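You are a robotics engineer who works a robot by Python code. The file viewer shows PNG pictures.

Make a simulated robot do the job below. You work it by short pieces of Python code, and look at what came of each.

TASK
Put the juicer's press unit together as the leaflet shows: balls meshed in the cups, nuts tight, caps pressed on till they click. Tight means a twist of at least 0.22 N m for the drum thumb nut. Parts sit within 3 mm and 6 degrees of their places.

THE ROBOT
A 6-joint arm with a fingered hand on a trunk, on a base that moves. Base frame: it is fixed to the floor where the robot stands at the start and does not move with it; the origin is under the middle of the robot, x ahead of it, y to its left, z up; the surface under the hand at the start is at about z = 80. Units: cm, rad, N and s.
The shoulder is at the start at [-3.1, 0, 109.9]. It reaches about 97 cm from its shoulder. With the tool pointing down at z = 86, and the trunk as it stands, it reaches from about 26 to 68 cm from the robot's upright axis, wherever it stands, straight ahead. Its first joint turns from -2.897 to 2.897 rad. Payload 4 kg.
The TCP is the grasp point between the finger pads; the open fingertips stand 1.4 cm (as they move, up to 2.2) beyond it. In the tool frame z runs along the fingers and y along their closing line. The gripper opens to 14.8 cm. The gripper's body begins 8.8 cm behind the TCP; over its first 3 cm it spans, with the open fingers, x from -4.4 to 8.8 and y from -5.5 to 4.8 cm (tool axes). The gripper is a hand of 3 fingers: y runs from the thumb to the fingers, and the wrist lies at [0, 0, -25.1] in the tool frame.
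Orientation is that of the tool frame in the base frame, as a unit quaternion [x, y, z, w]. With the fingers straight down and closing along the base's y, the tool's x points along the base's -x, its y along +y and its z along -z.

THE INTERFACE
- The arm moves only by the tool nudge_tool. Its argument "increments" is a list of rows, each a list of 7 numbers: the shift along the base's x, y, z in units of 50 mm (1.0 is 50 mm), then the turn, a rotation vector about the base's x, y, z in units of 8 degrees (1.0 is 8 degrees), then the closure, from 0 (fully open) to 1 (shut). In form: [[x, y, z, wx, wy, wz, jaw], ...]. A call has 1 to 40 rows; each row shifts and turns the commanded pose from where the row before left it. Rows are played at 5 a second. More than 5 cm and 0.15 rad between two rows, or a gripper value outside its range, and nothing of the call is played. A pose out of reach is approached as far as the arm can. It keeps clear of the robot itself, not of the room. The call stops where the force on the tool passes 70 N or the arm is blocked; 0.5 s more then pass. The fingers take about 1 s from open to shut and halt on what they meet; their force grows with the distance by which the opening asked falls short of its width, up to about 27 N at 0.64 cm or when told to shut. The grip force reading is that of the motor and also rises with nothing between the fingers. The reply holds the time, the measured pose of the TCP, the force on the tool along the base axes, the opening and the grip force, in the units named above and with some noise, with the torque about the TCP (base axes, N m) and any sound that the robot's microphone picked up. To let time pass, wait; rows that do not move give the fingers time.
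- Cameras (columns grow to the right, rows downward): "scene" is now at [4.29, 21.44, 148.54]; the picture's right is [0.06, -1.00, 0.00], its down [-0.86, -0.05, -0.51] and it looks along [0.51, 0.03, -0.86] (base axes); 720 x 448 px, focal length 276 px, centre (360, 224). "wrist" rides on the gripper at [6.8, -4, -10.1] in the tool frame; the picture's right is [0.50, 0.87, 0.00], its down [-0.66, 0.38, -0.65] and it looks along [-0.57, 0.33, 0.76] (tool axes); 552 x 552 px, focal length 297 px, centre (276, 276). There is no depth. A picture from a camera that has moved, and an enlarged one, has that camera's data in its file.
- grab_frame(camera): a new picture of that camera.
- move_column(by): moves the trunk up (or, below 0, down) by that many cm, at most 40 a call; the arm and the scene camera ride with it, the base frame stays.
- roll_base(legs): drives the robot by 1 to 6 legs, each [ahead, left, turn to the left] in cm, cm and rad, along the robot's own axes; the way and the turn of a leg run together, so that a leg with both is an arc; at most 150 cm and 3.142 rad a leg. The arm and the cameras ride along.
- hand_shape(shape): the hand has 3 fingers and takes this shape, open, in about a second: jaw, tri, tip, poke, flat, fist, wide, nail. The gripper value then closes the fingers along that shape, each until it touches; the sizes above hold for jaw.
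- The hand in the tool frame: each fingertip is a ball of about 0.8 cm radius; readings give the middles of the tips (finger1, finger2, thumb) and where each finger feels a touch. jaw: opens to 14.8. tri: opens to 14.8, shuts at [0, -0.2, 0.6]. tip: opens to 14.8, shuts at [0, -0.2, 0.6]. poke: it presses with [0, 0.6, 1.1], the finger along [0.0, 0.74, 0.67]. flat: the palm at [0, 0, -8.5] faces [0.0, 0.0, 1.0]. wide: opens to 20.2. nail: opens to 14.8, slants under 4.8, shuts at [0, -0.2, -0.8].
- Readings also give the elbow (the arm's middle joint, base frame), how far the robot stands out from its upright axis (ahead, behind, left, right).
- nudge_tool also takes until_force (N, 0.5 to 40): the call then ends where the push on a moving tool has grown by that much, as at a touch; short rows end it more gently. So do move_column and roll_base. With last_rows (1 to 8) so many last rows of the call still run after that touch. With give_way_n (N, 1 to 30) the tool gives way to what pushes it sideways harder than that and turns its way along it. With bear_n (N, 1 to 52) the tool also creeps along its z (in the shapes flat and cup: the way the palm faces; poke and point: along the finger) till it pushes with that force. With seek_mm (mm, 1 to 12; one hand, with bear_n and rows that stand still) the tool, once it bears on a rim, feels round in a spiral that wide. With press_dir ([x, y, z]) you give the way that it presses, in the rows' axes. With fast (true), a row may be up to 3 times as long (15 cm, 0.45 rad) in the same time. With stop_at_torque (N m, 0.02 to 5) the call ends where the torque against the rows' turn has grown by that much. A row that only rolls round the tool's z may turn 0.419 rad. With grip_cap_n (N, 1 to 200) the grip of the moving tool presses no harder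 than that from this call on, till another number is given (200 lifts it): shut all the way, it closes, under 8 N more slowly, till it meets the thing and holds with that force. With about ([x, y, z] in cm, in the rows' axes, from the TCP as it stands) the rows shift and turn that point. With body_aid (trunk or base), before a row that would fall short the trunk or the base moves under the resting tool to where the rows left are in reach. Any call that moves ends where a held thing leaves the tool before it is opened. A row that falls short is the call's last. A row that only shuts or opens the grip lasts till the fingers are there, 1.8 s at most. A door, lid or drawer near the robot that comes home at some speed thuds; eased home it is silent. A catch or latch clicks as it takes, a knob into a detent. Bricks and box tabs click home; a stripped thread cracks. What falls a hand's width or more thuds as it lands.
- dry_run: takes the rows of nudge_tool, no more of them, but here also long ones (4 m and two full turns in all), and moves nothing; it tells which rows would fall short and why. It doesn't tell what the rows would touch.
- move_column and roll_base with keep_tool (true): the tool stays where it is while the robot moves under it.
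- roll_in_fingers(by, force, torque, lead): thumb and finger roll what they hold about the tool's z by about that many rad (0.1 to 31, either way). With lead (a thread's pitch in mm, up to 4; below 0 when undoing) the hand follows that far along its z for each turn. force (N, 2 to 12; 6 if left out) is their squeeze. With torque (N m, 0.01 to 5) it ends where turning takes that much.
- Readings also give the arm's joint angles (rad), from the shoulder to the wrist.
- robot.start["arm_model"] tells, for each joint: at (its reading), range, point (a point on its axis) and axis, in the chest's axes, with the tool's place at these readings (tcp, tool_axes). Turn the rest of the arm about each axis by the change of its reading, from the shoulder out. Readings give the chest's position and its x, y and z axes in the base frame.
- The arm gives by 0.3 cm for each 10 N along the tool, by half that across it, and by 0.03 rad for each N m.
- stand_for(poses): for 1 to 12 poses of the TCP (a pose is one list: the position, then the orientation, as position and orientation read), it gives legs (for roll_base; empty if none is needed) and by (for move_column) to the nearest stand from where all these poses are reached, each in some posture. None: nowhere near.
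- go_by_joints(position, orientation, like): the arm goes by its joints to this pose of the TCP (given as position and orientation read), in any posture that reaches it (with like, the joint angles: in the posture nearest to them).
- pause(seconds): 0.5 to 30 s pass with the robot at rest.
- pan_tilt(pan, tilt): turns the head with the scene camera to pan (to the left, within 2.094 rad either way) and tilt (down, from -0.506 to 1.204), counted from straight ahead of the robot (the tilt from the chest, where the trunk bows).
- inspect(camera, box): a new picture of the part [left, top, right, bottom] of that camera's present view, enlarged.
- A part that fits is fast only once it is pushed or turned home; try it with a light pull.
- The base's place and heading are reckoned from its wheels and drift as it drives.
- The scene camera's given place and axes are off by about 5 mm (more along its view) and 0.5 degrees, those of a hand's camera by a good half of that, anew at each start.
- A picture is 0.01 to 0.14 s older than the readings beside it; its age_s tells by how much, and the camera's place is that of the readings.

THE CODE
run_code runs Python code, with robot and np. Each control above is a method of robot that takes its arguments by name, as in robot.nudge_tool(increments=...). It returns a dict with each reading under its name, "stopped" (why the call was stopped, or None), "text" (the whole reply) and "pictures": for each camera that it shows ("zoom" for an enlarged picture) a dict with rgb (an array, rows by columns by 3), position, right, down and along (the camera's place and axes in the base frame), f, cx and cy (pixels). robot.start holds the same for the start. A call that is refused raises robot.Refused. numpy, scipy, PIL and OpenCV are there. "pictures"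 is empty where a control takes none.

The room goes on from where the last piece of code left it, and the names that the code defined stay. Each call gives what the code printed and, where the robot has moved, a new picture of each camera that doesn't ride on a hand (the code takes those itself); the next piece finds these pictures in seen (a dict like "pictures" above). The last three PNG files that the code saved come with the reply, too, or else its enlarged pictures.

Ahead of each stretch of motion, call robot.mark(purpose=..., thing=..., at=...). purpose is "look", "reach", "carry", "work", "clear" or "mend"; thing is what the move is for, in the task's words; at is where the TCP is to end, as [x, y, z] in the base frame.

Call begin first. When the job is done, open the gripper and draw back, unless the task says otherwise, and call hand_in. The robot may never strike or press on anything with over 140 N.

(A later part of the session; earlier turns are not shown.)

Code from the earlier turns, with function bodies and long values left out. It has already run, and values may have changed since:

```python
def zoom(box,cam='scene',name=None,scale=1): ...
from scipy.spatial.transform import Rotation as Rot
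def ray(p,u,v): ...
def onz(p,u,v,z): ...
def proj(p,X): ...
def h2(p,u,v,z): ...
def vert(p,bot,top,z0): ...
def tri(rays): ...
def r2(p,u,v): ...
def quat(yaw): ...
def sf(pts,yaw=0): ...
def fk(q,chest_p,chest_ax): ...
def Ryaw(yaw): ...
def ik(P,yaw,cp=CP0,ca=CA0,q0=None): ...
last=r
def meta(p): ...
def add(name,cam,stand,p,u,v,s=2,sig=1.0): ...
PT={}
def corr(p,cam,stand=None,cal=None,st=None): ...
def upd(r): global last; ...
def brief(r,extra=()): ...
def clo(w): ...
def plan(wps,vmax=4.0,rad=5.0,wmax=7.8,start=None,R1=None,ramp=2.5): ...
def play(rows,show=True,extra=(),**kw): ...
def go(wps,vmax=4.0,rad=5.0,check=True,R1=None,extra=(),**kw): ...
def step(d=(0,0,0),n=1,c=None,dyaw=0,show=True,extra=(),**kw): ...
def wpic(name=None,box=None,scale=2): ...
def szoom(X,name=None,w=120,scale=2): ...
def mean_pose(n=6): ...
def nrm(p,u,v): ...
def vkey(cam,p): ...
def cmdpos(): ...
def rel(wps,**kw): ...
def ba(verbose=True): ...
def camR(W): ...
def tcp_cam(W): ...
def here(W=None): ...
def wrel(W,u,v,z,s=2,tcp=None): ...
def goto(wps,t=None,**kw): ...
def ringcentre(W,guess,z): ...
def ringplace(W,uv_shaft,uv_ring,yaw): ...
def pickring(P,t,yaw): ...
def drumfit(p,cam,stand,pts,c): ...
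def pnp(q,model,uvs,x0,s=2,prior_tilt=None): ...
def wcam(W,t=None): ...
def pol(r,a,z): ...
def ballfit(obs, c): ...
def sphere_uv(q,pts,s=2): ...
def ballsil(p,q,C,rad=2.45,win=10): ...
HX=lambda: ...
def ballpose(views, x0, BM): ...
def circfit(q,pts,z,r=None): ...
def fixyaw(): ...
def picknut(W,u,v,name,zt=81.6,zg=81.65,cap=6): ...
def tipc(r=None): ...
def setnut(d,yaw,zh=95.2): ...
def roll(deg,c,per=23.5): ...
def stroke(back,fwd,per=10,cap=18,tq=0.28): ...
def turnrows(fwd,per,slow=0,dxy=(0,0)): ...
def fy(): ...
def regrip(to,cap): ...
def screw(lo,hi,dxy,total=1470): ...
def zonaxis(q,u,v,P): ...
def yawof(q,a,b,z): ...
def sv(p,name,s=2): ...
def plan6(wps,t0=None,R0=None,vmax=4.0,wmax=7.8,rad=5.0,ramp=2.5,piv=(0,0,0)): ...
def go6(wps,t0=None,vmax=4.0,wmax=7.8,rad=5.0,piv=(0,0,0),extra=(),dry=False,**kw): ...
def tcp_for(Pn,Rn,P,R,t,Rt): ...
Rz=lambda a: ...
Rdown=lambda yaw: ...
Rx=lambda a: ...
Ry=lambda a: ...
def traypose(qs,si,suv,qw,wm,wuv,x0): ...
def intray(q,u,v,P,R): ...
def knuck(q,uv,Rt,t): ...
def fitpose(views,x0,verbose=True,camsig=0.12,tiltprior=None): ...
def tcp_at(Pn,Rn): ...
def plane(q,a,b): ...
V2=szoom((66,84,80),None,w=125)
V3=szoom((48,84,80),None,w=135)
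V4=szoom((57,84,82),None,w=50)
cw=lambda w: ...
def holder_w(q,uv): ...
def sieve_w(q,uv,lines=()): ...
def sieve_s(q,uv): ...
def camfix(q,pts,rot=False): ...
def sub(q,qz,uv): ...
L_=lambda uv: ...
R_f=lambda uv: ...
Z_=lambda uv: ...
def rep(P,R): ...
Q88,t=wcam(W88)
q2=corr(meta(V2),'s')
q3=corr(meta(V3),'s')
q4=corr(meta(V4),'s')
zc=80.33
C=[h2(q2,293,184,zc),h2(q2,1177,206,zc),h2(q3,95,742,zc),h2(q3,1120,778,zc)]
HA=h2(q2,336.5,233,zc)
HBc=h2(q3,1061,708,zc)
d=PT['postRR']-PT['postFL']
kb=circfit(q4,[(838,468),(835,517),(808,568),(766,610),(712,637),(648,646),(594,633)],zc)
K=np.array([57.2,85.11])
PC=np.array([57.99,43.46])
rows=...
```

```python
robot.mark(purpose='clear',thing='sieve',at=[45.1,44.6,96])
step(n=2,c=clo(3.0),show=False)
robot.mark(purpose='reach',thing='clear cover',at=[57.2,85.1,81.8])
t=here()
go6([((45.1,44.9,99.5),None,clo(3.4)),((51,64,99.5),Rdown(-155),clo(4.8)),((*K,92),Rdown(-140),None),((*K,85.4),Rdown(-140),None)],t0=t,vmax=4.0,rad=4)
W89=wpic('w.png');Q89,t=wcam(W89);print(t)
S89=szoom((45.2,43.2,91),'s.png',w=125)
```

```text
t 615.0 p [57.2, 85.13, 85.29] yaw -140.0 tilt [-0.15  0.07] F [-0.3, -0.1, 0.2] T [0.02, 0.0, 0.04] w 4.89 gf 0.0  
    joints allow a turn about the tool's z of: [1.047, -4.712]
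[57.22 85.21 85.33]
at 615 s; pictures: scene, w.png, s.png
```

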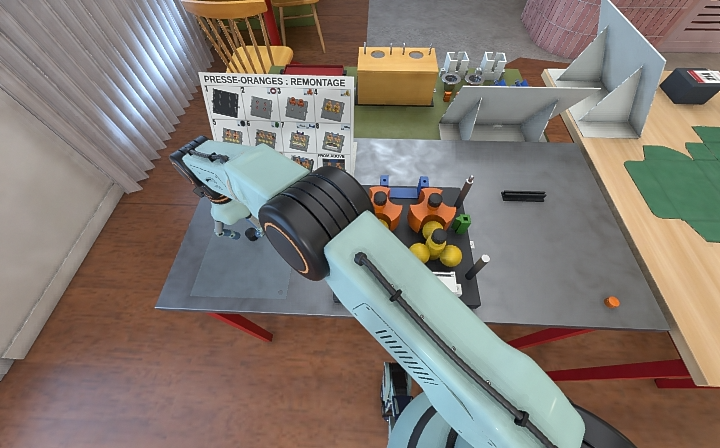

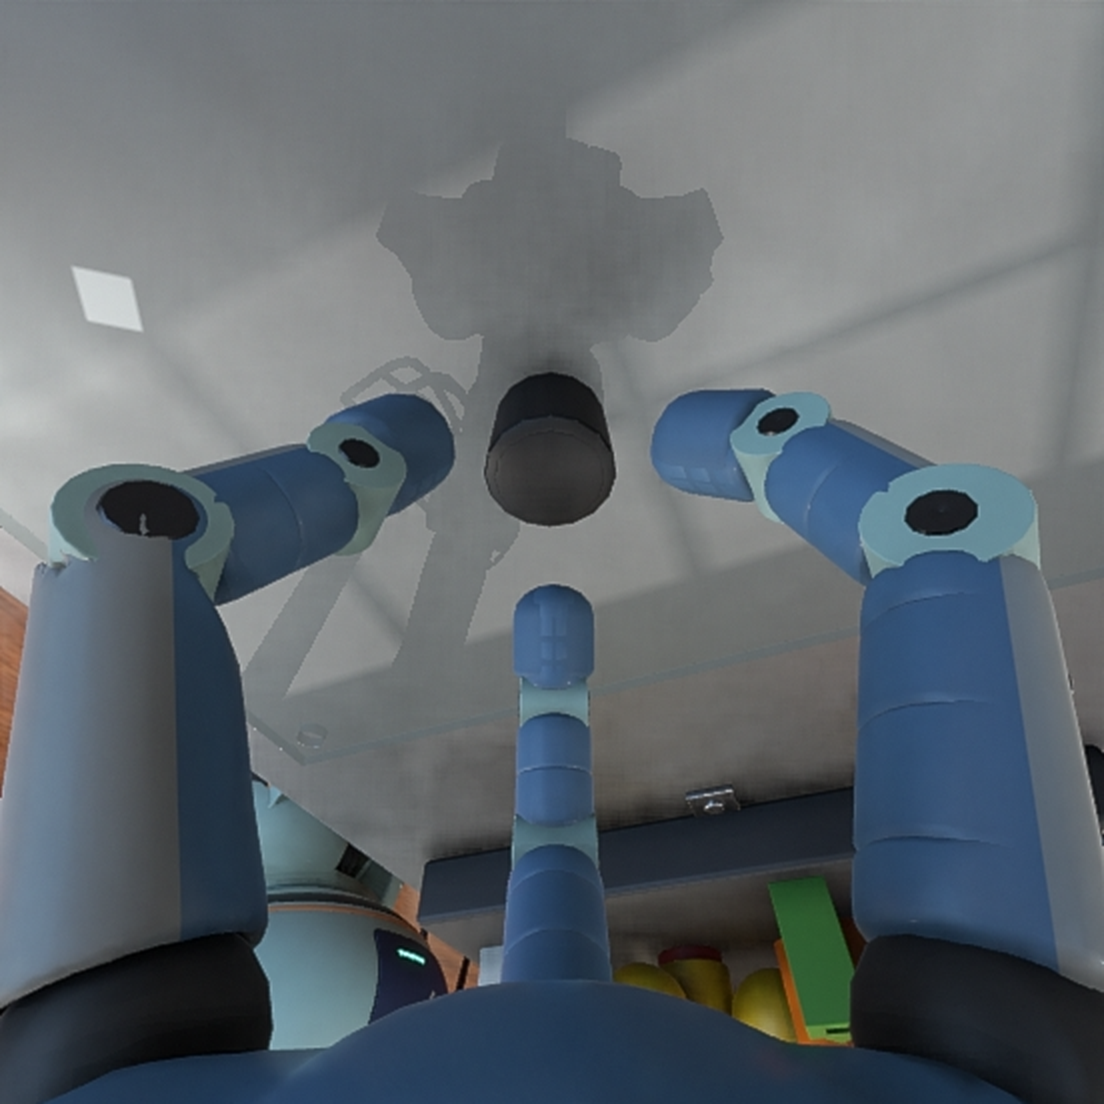

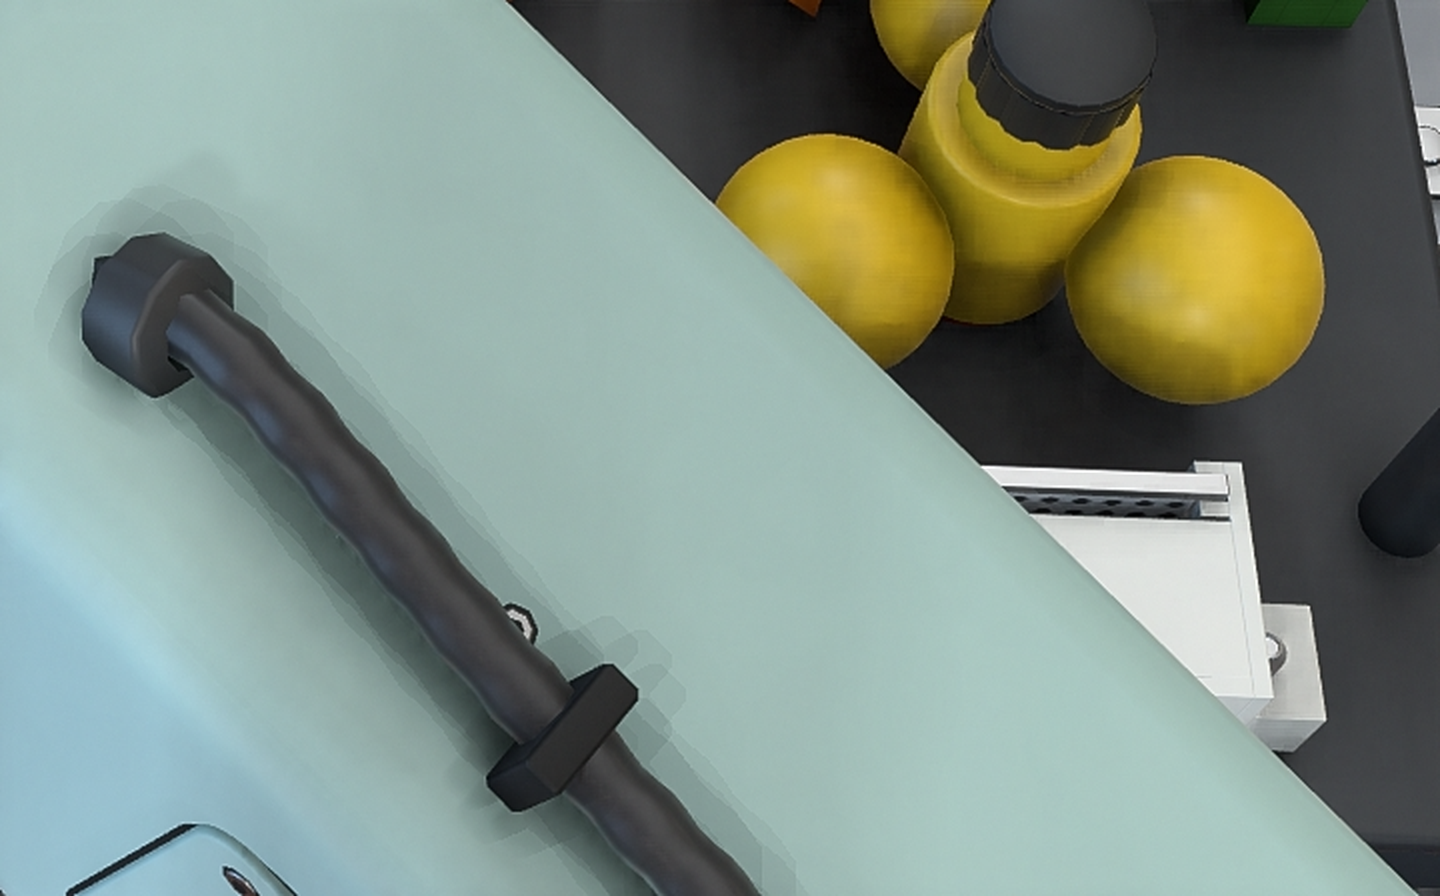

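```python
k1=circfit(Q89,[(485,470),(615,468),(550,525),(551,417),(505,508),(596,508)],82.85);k2=circfit(Q89,[(552,373),(505,394),(599,394)],80.33,r=1.48);print(k1,k2,h2(Q89,312,738,80.33))
Kc=(k1[0][:2]+k2[0][:2])/2
goto([((*Kc,83.8),-140,None),((*Kc,82.3),-140,None)],t=t,vmax=2.5)
r=step((0,0,-0.7),n=3,until_force=2)
r=step(n=3,c=1.0,grip_cap_n=8,extra=('fingertips',))
r=upd(robot.pause(seconds=0.5));brief(r,('fingertips',))
W90=wpic('w.png');Q90,t=wcam(W90);print(t)
```

```text
(array([57.04, 84.94,  1.55]), np.float64(0.028018339528898872)) (array([57.1 , 84.94,  1.5 ]), np.float64(0.03801745586207428)) [41.88 74.12 80.33]
t 616.2 p [57.01, 84.89, 82.13] yaw -140.0 tilt [0.32 0.12] F [-0.1, -0.3, 0.6] T [0.04, 0.01, 0.02] w 4.89 gf 0.0  
    joints allow a turn about the tool's z of: [1.047, -4.712]
t 617.4 p [56.92, 84.84, 81.94] yaw -140.0 tilt [0.32 0.12] F [1.0, -0.6, 0.4] T [0.02, 0.0, -0.02] w 4.93 gf 0.0 STOP: stopped in row 3: the force on the tool changed by as much as was asked; the commanded pose now lies on the row's line, as far along as the tool got
    touch: [-, [-2.78, 1.36, 1.52], -]
    joints allow a turn about the tool's z of: [1.047, -4.712]
    stopped in row 3: the force on the tool changed by as much as was asked; the commanded pose now lies on the row's line, as far along as the tool got
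t 619.3 p [56.9, 84.84, 81.89] yaw -140.0 tilt [0.32 0.12] F [0.0, 0.1, -0.3] T [0.01, 0.05, -0.02] w 2.94 gf 5.8  
    mean force: [-0.23, -0.06, 0.55]
    fingertips: [[2.0, 1.13, 0.49], [-1.59, 0.94, 0.52], [0.02, -2.15, 0.43]]
    touch: [[1.54, 0.96, 0.48], [-1.13, 0.72, 0.44], [-0.05, -1.72, 0.61]]
    joints allow a turn about the tool's z of: [1.047, -4.712]
t 619.8 p [56.91, 84.85, 81.92] yaw -140.0 tilt [0.32 0.12] F [-0.6, -0.2, -0.6] T [0.0, 0.0, 0.0] w 2.9 gf 6.0  
    mean force: [-0.61, -0.13, 0.11]
    fingertips: [[1.99, 1.04, 0.55], [-1.59, 0.94, 0.52], [0.02, -2.15, 0.43]]
    touch: [[1.53, 0.8, 0.48], [-1.15, 0.69, 0.44], [0.07, -1.6, 0.46]]
[57.01 84.93 81.94]
at 620 s; pictures: scene, w.png
```

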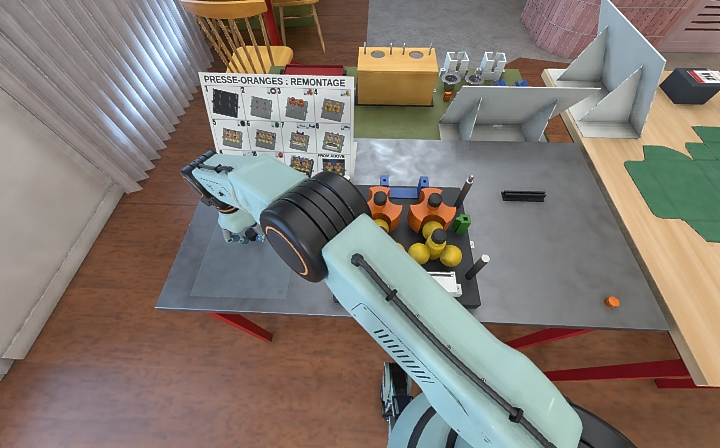

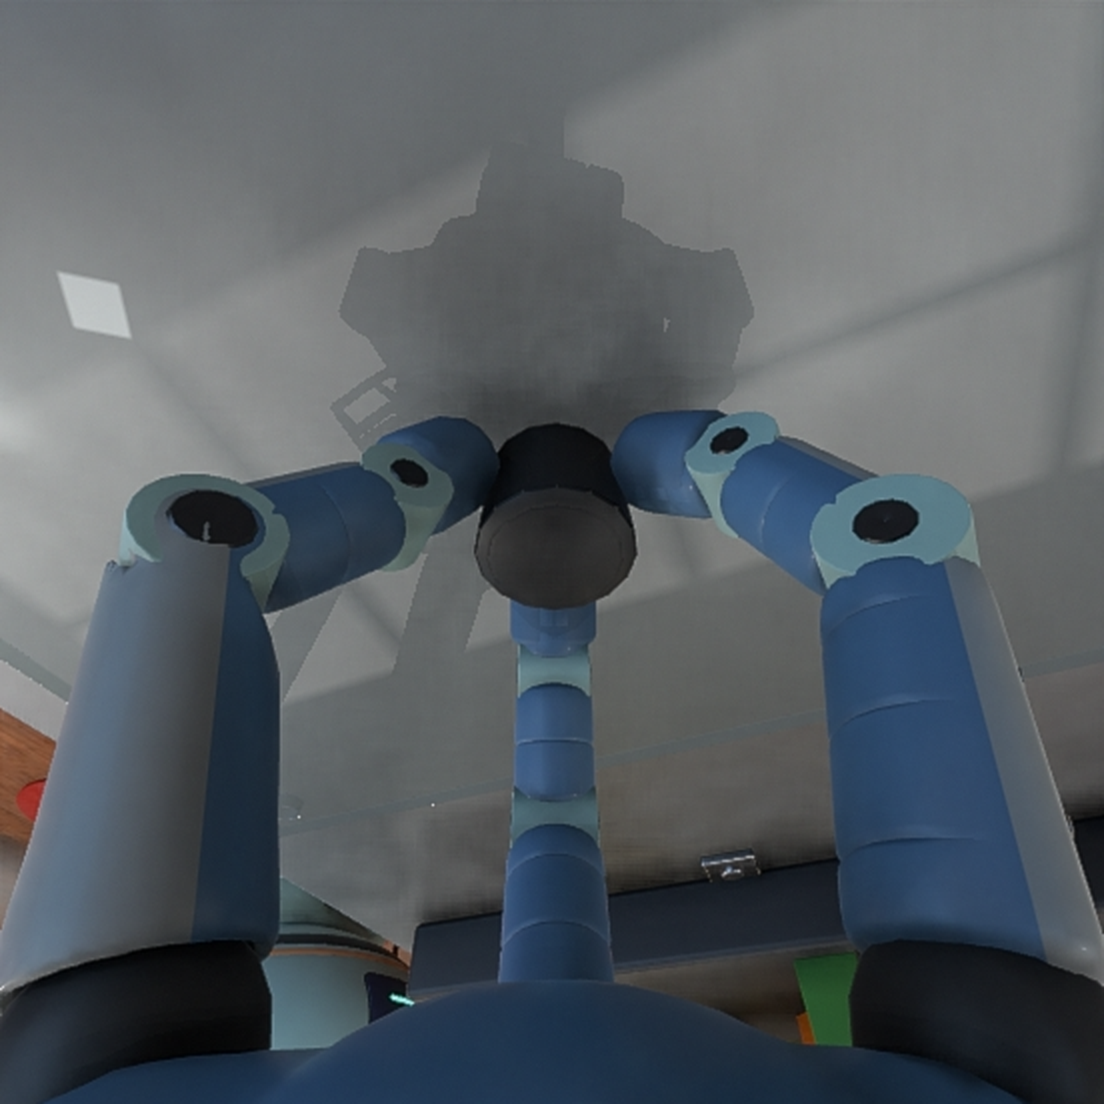

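```python
robot.mark(purpose='carry',thing='clear cover',at=[58.0,43.5,96.4])
play([[0,0,z/5,0,0,0,1.0] for z in (0,0.2,0.4,0.6,0.5,0.3)],grip_cap_n=11,extra=('fingertips',))
r=upd(robot.pause(seconds=0.5));brief(r,('fingertips',))
W91=wpic('w.png');Q91,t=wcam(W91);print(t)
S91=szoom((58,84,82),'s.png',w=220)
```

```text
t 621.2 p [57.08, 84.82, 83.96] yaw -140.0 tilt [0.32 0.12] F [0.2, 0.0, -5.6] T [0.0, 0.03, 0.01] w 2.9 gf 11.1  
    fingertips: [[1.94, 1.19, 0.5], [-1.59, 0.94, 0.52], [-0.01, -2.17, 0.59]]
    touch: [[1.51, 0.9, 0.43], [-1.1, 0.65, 0.53], [0.2, -1.58, 0.47]]
    joints allow a turn about the tool's z of: [1.047, -4.712]
t 621.7 p [57.08, 84.82, 83.92] yaw -140.0 tilt [0.32 0.12] F [1.0, 0.3, -5.0] T [-0.02, 0.05, -0.01] w 2.9 gf 10.7  
    mean force: [0.0, -0.31, -5.35]
    fingertips: [[1.94, 1.19, 0.5], [-1.59, 0.94, 0.52], [-0.01, -2.17, 0.59]]
    touch: [[1.55, 1.01, 0.48], [-1.12, 0.65, 0.46], [0.06, -1.61, 0.52]]
[57.1  84.86 83.94]
at 622 s; pictures: scene, w.png, s.png
```

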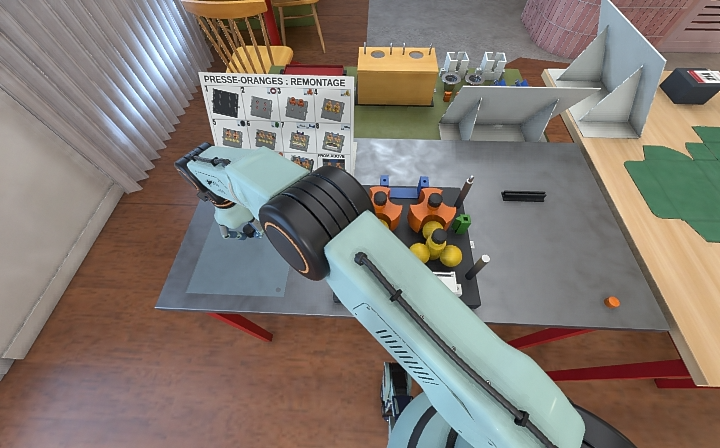

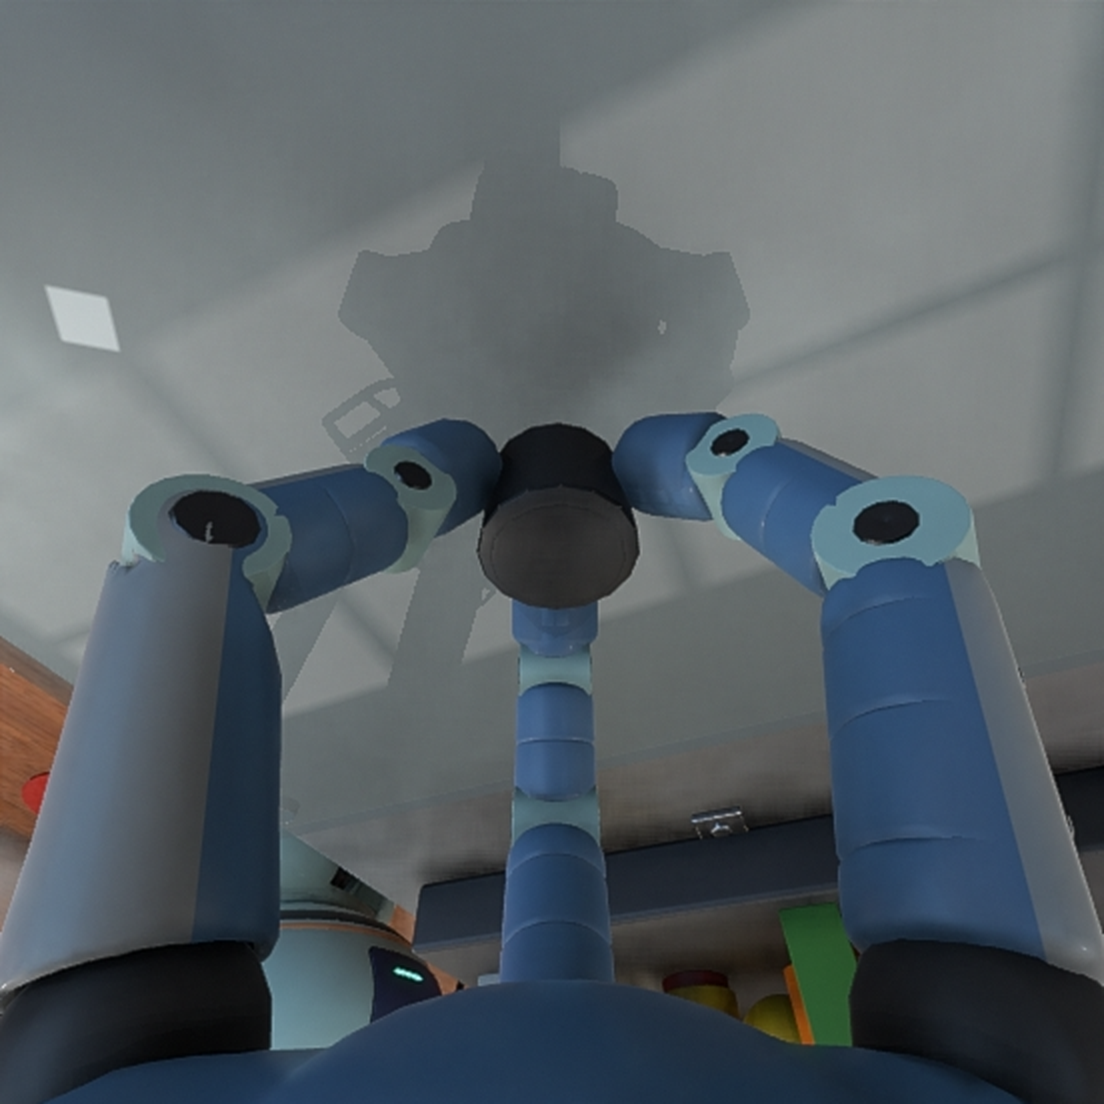

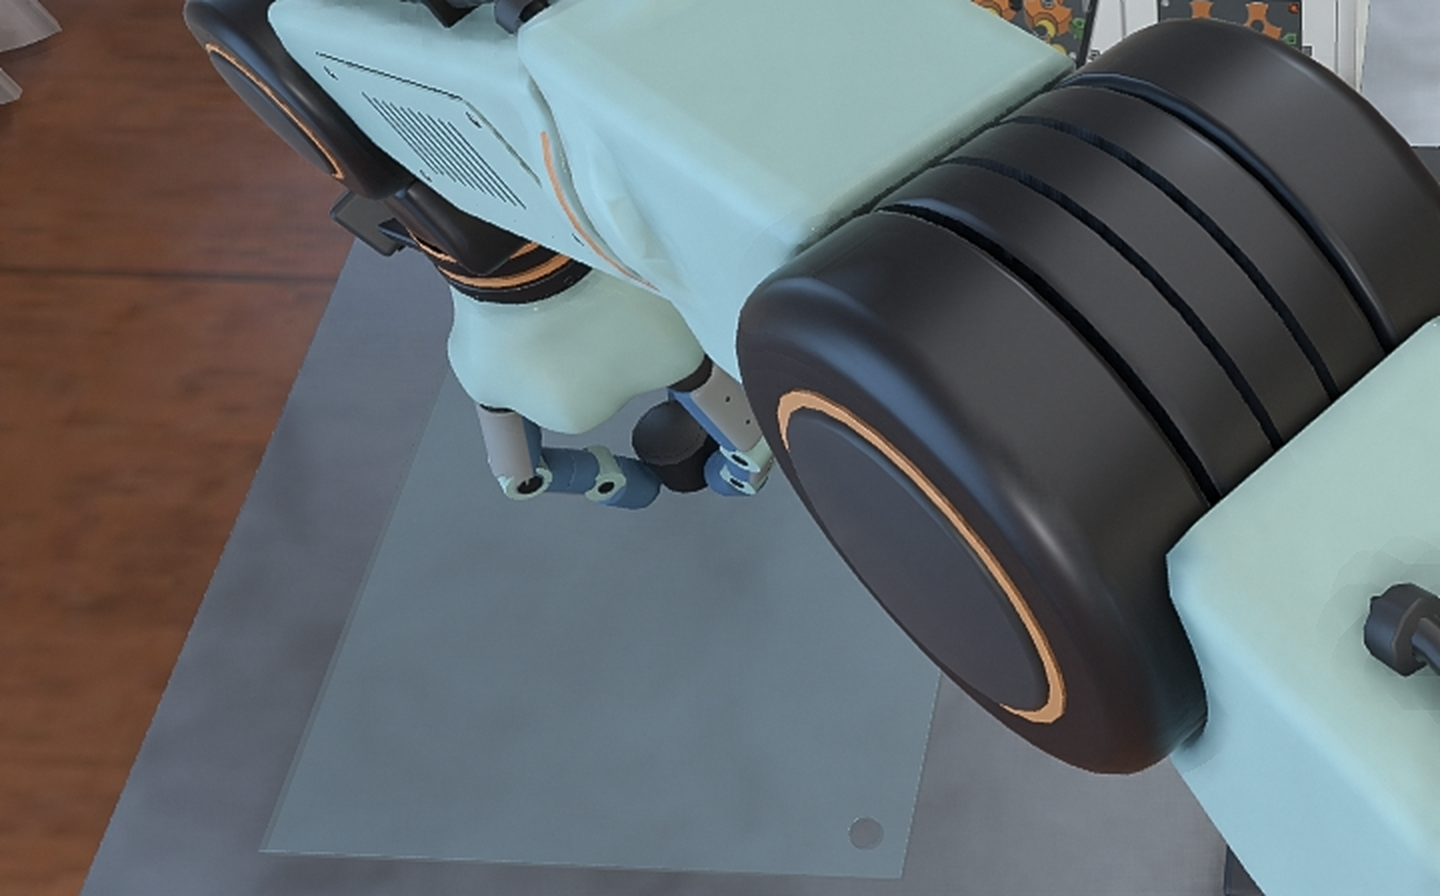

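```python
koff=np.array([0.2,0.05,0]) # knob in the tool frame, from the fingertips
Rt=Rot.from_quat(last['orientation']);Rn=Rz(89.73)*Rdown(-140)
tg=np.r_[PC,0]-Rn.apply(koff)
go6([((56.6,82,99.5),Rdown(-137),None),((56.8,74,101.3),Rdown(-120),None),((tg[0],tg[1],101.3),Rn,None),((tg[0],tg[1],99.2),Rn,None)],t0=t,vmax=2.8,wmax=5.0,rad=4,extra=('fingertips',))
r=upd(robot.pause(seconds=0.5));brief(r,('fingertips',))
W92=wpic('w.png');Q92,t=wcam(W92);print(t)
SA=szoom((47.2,58.7,96.8),'a.png',w=60);SB=szoom((68.8,28.2,96.8),'b.png',w=60)
```

```text
t 627.4 p [57.97, 43.18, 99.51] yaw -50.3 tilt [0.26 0.01] F [0.4, -0.4, -5.5] T [-0.02, -0.01, -0.03] w 2.9 gf 11.2  
    fingertips: [[1.9, 1.24, 0.62], [-1.46, 0.93, 0.46], [-0.01, -2.17, 0.59]]
    touch: [[1.51, 0.92, 0.55], [-0.98, 0.82, 0.53], [0.08, -1.52, 0.54]]
    joints allow a turn about the tool's z of: [3.316, -2.618]
t 627.9 p [57.99, 43.18, 99.51] yaw -50.6 tilt [ 0.36 -0.04] F [0.0, 0.4, -4.5] T [0.0, -0.05, 0.0] w 2.88 gf 11.0  
    mean force: [0.23, 0.2, -5.1]
    fingertips: [[1.9, 1.24, 0.62], [-1.46, 0.93, 0.46], [-0.01, -2.17, 0.59]]
    touch: [[1.49, 0.9, 0.43], [-1.01, 0.79, 0.49], [0.19, -1.58, 0.49]]
[58.   43.27 99.39]
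at 628 s; pictures: scene, w.png, a.png, b.png
```

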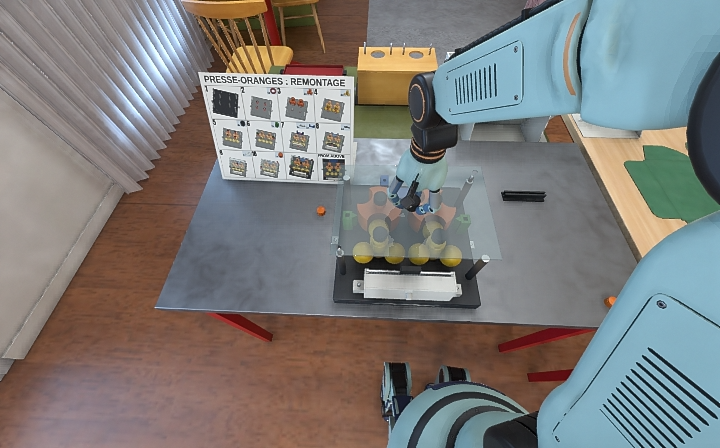

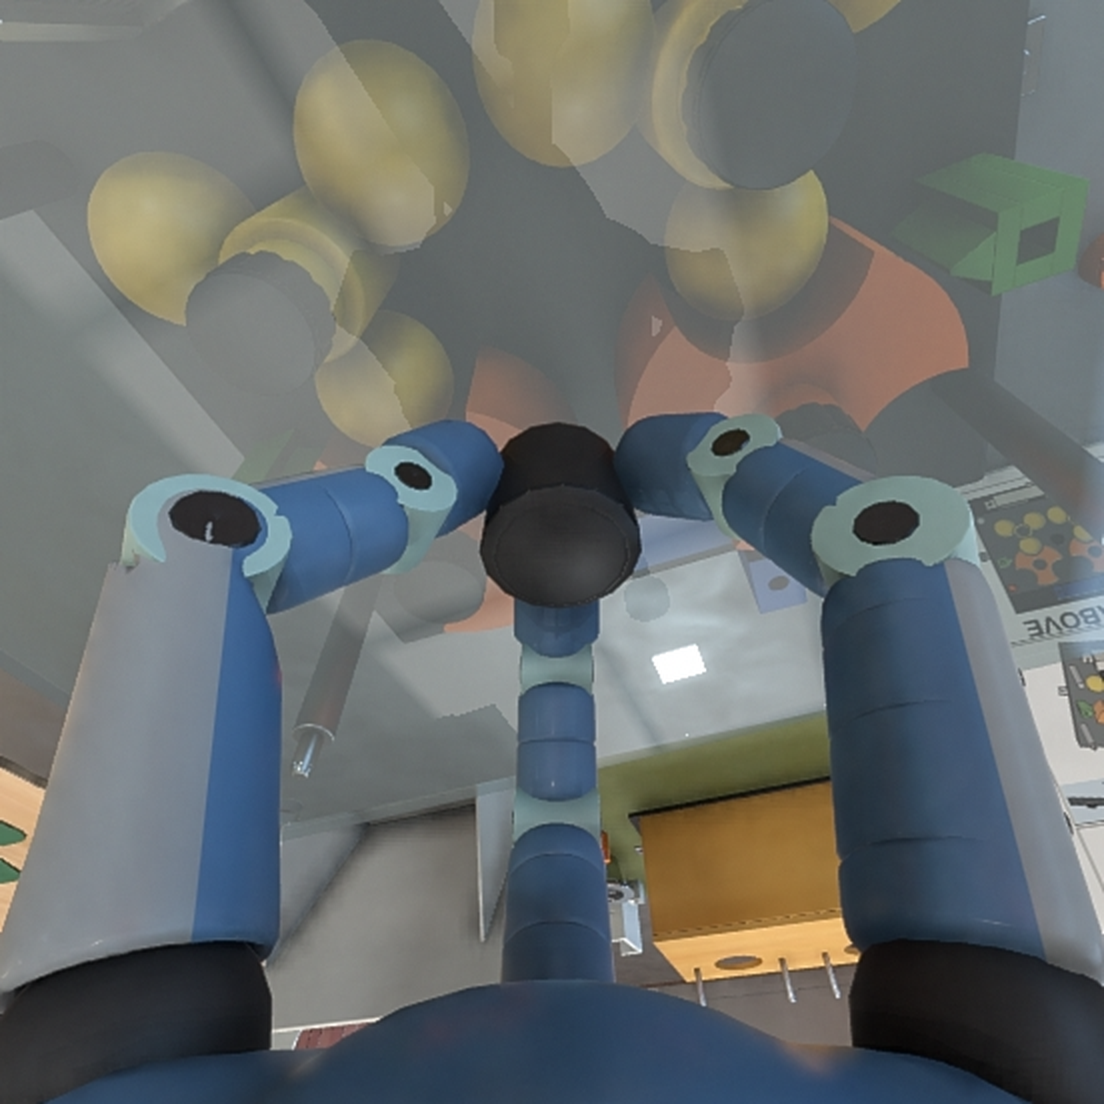

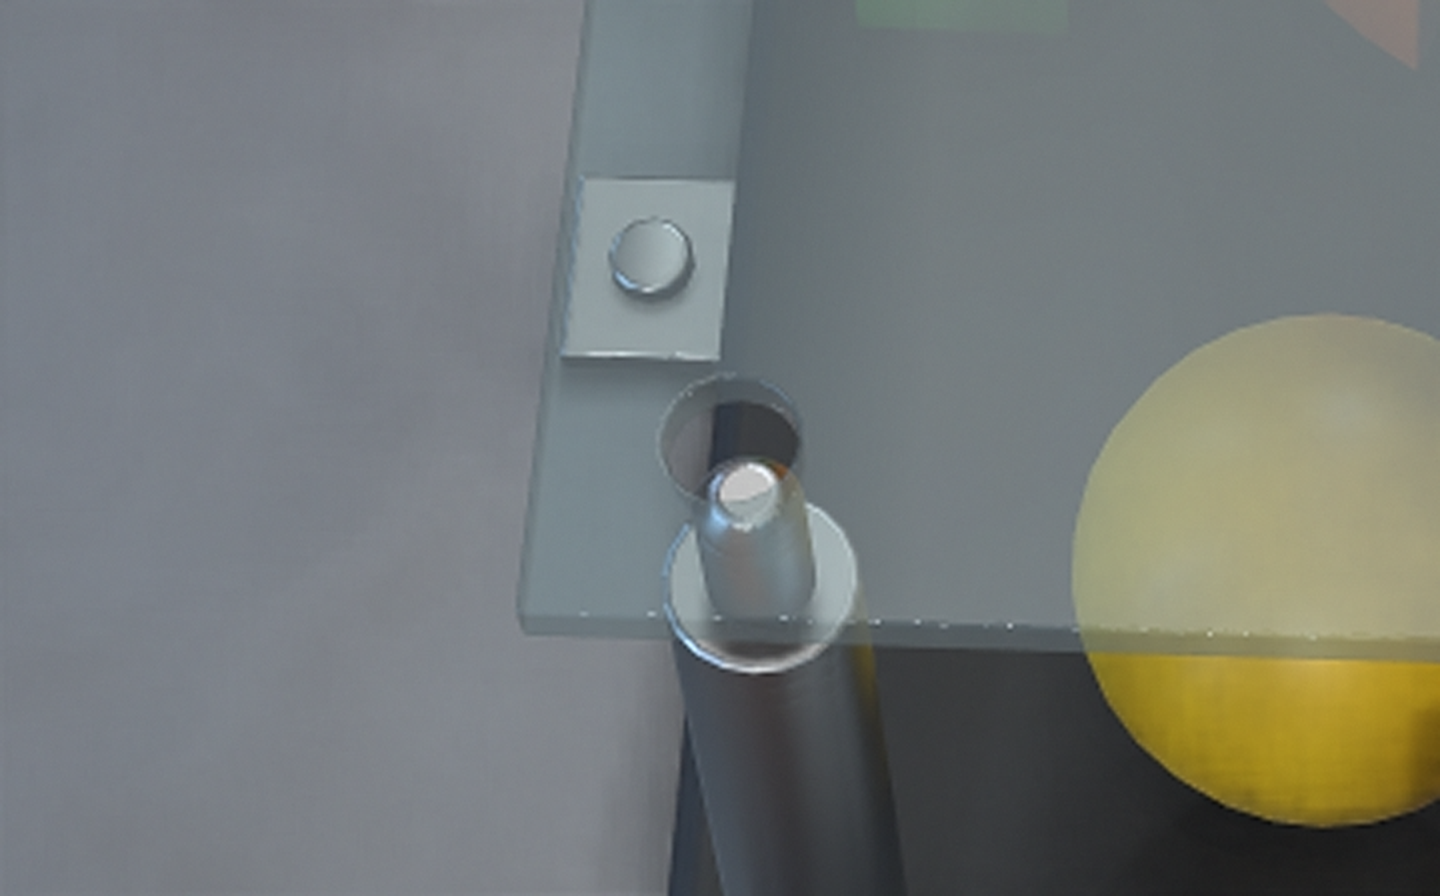

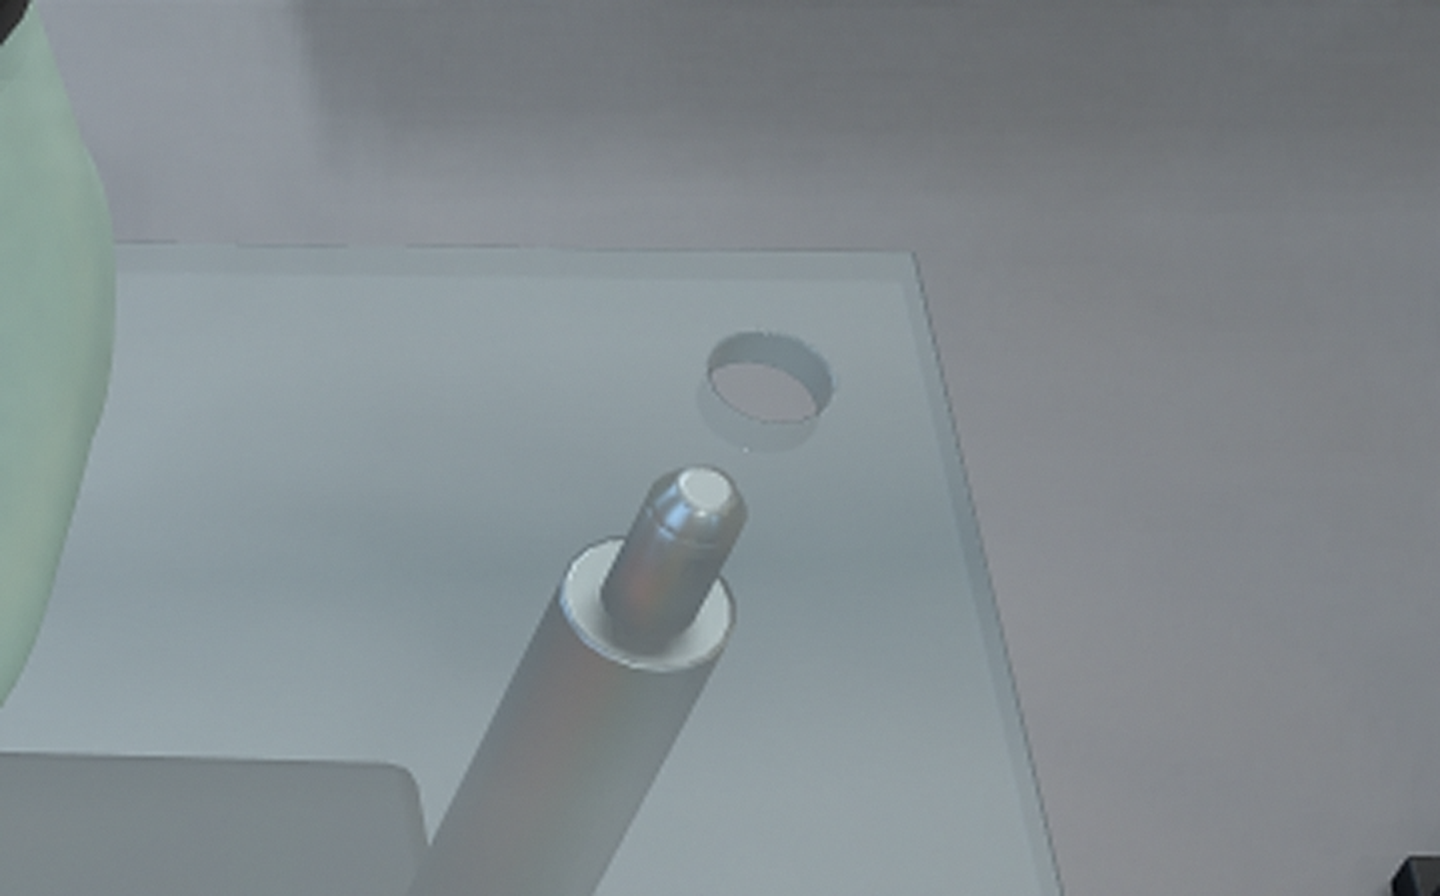

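```python
SC=szoom((46.2,26.1,97.8),'a.png',w=60);SD=szoom((69.8,60.8,97.8),'b.png',w=60);ZW=wpic('c.png',[120,350,220,450])
```

```text
at 628 s; pictures: a.png, b.png, c.png
```

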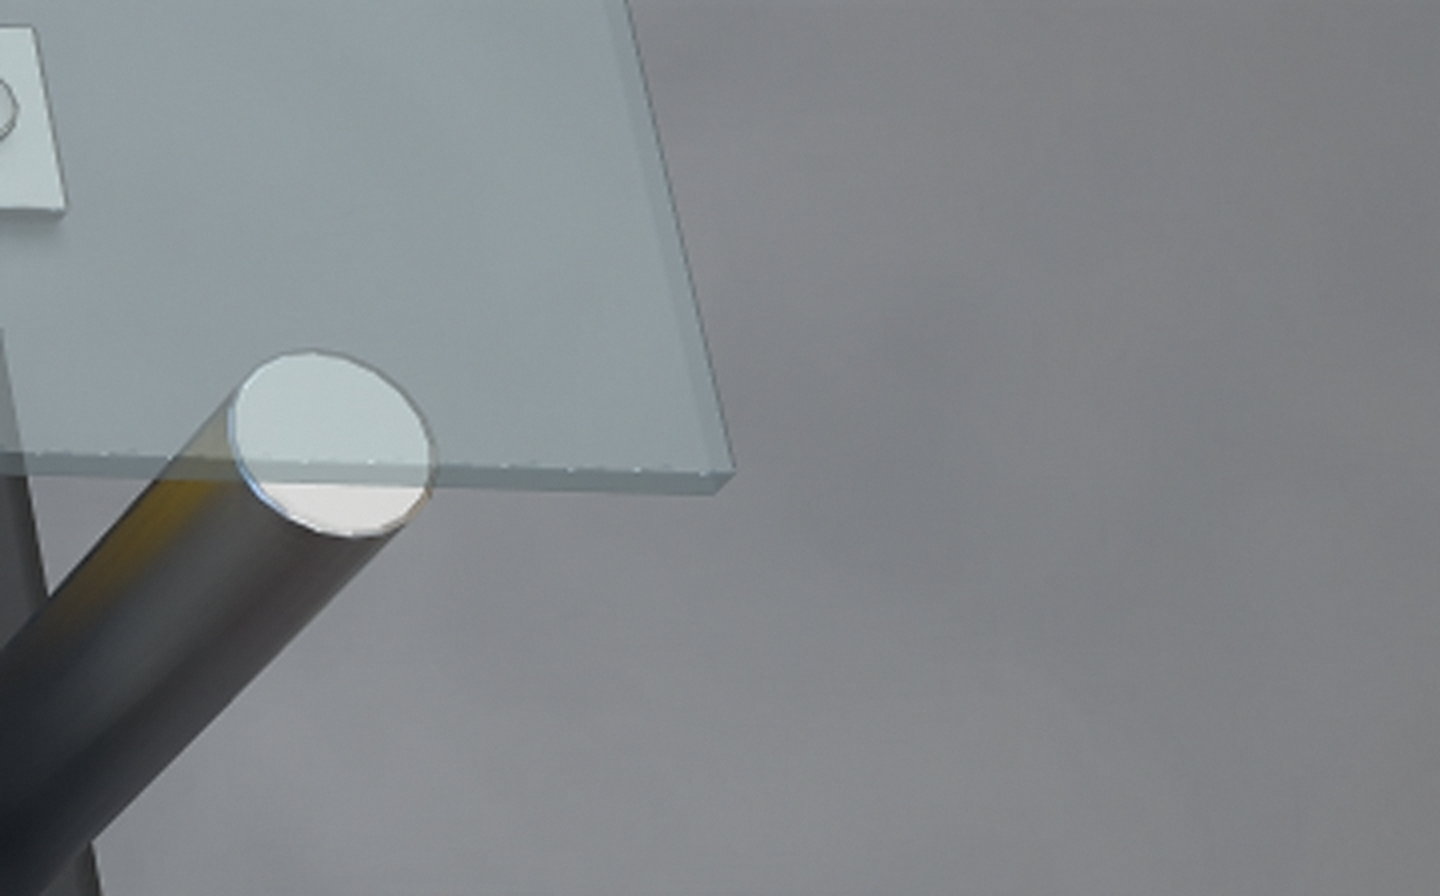

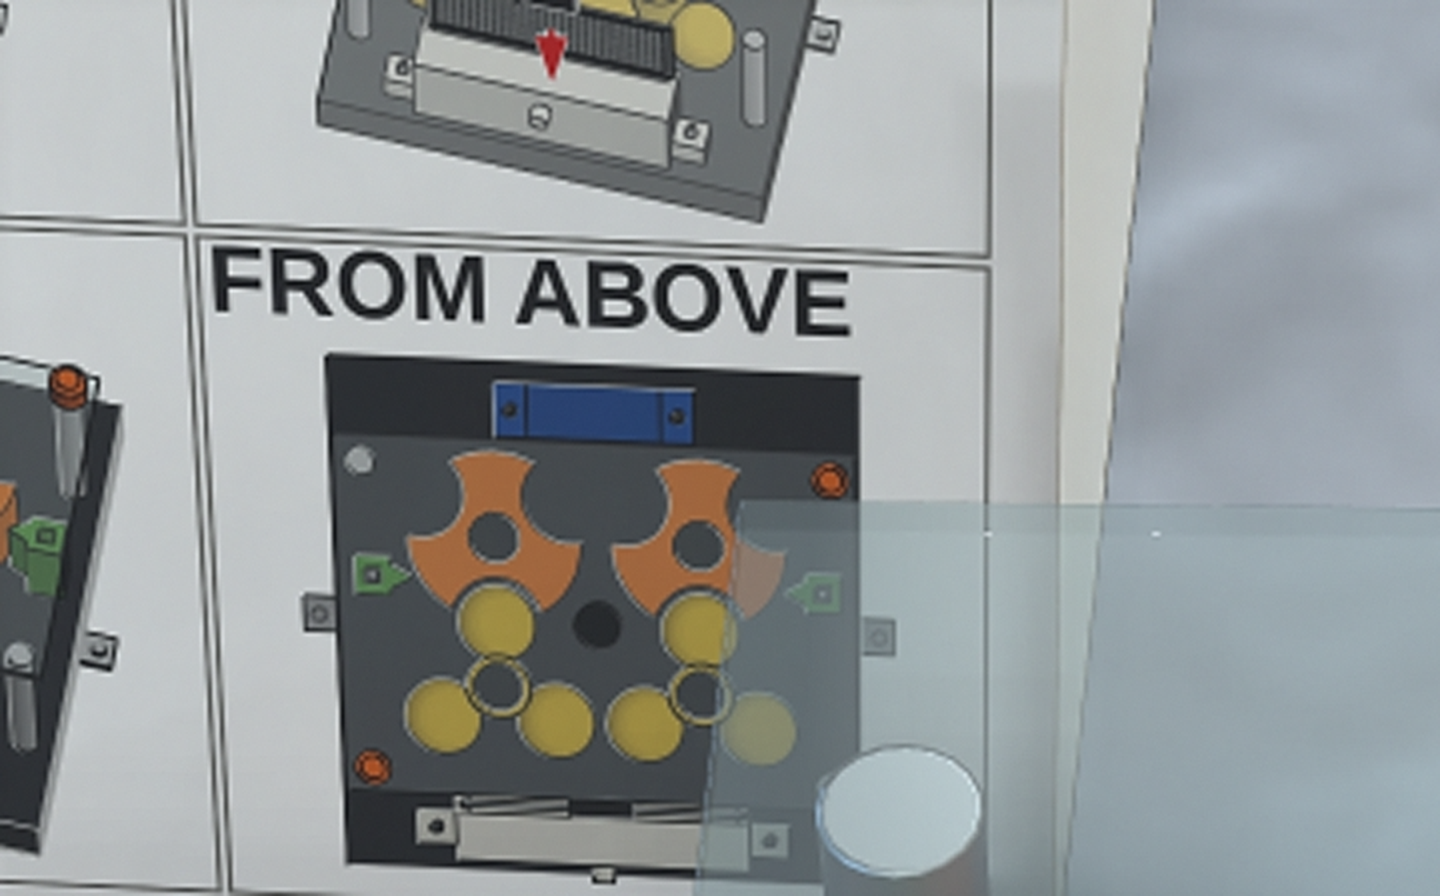

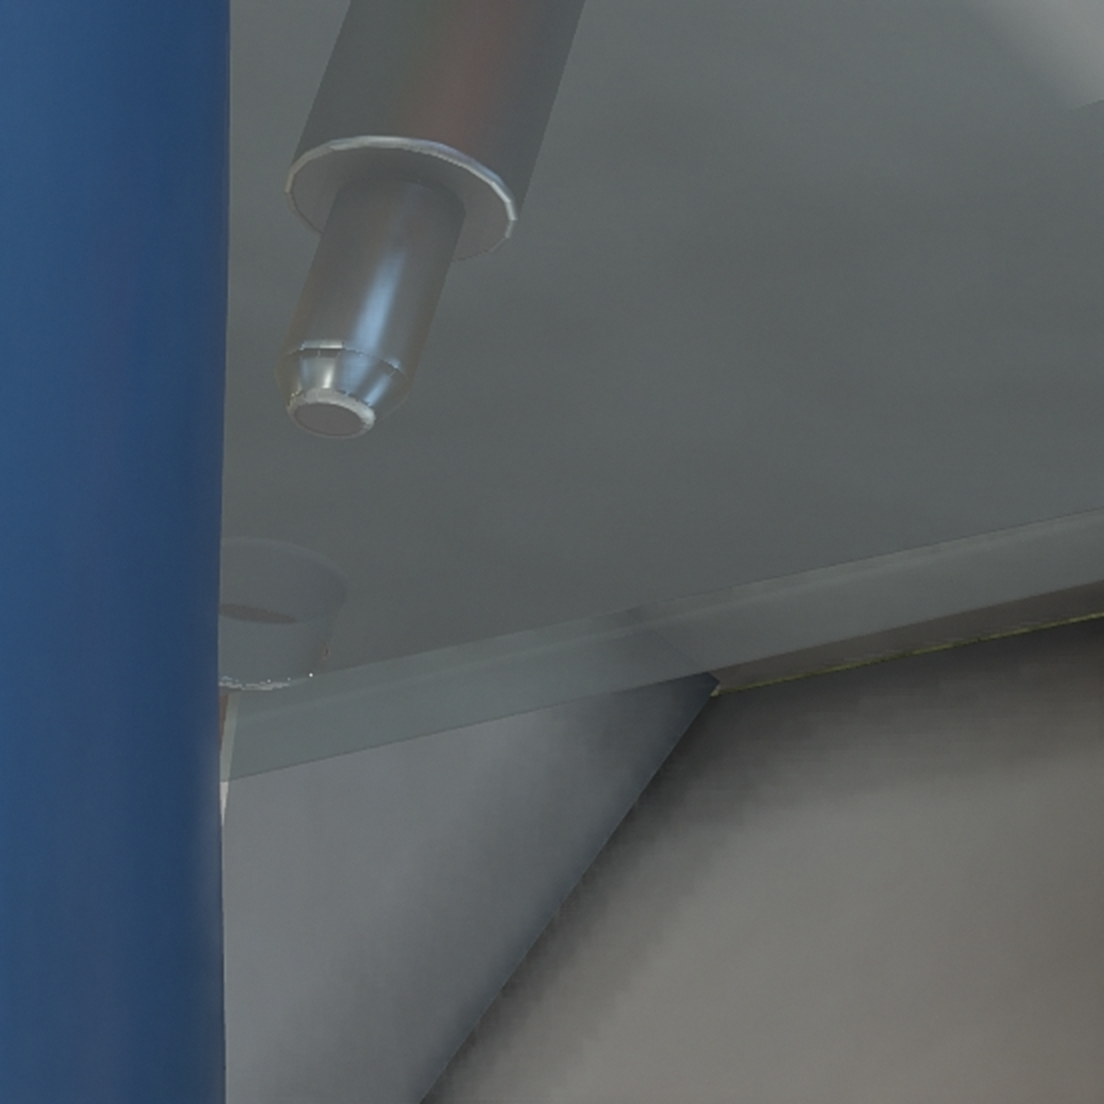

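```python
qA,qB,qC,qD=[corr(meta(p),'s') for p in (SA,SB,SC,SD)];qz,_=wcam(ZW,t)
base=dict(qA)
def toA(q,uv):
    o,d=r2(q,*uv);return proj(qA,qA['position']+d*50)*2
# use one virtual camera looking at the cover's middle, to keep pixel weights even
qs=corr(meta(szoom((58,43.5,97),'s.png',w=200)),'s');qs['f']=qA['f']*0.6
def toS(q,uv):
    o,d=r2(q,*uv);return proj(qs,qs['position']+d*50)*2
pinFLs=h2(qA,748,489,96.33);pinRRs=h2(qB,704,490,96.33);print('pins in scene',pinFLs,pinRRs,'posts',h2(qC,333,443,94.5),h2(qD,901,810,94.5))
pinRRw=h2(qz,331,418,96.33);print('pin in wrist',pinRRw)
ca,cb=12.14,17.10;HFL=(-10.48,15.5,0);HRR=(10.48,-15.5,0)
vs=(qs,[((-ca,cb,0),toS(qA,(517,611))),(HFL,toS(qA,(730,439))),((ca,-cb,0),toS(qB,(914,252))),(HRR,toS(qB,(770,376))),((-ca,-cb,0),toS(qC,(736,471))),((ca,cb,0),toS(qD,(739,501)))],[])
kc=circfit(Q92,[(481,545),(640,545),(560,607),(560,487),(503,587),(618,587)],t[2]-1.58+2.45);print('knob',kc,kc[0][:2]-t[:2])
Z_=lambda uv:sub(Q92,qz,uv)
vw=(Q92,[((10.48,-15.5,-0.25),Z_((258,613))),((0,0,2.45),proj(Q92,[kc[0][0],kc[0][1],t[2]-1.58+2.45])*2)],[((ca,-cb,0),(ca,cb,0),Z_((222,783))),((ca,-cb,0),(ca,cb,0),Z_((1103,582)))])
x0=[58,43.5,97.8,0,0,0.02]
for v in ([vs],[vs,vw]):
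    Pc,Rc,offs=fitpose(v,x0)
    Hs=Rc.apply(np.array([HFL,HRR])-[0,0,0.5])+Pc;print('  holes-pins (scene)',(Hs+offs[0]-[pinFLs,pinRRs]).round(2).tolist())
print('  wrist RR',(Hs[1]+offs[1]-pinRRw).round(2))
```

```text
pins in scene [47.22 58.68 96.33] [68.73 28.23 96.33] posts [47.82 27.75 94.5 ] [68.15 59.12 94.5 ]
pin in wrist [68.9  27.99 96.33]
knob (array([57.97, 43.41,  1.53]), np.float64(0.022260277015213825)) [-0.03  0.14]
pos [57.91 43.47 97.77] lean [-0.08  1.33] yaw 0.97 rms 0.88 sd [0.09 0.08 0.04] cam offs [-0.  0.  0.]
  holes-pins (scene) [[-0.05, 0.1, 0.57], [-0.08, -0.08, 1.31]]
pos [57.96 43.41 97.78] lean [-0.08  1.32] yaw 0.98 rms 0.73 sd [0.09 0.08 0.04] cam offs [-0.05  0.06 -0.01  0.05 -0.06  0.01]
  holes-pins (scene) [[-0.05, 0.09, 0.57], [-0.08, -0.08, 1.31]]
  wrist RR [-0.16  0.04  1.32]
at 628 s; pictures: s.png
```

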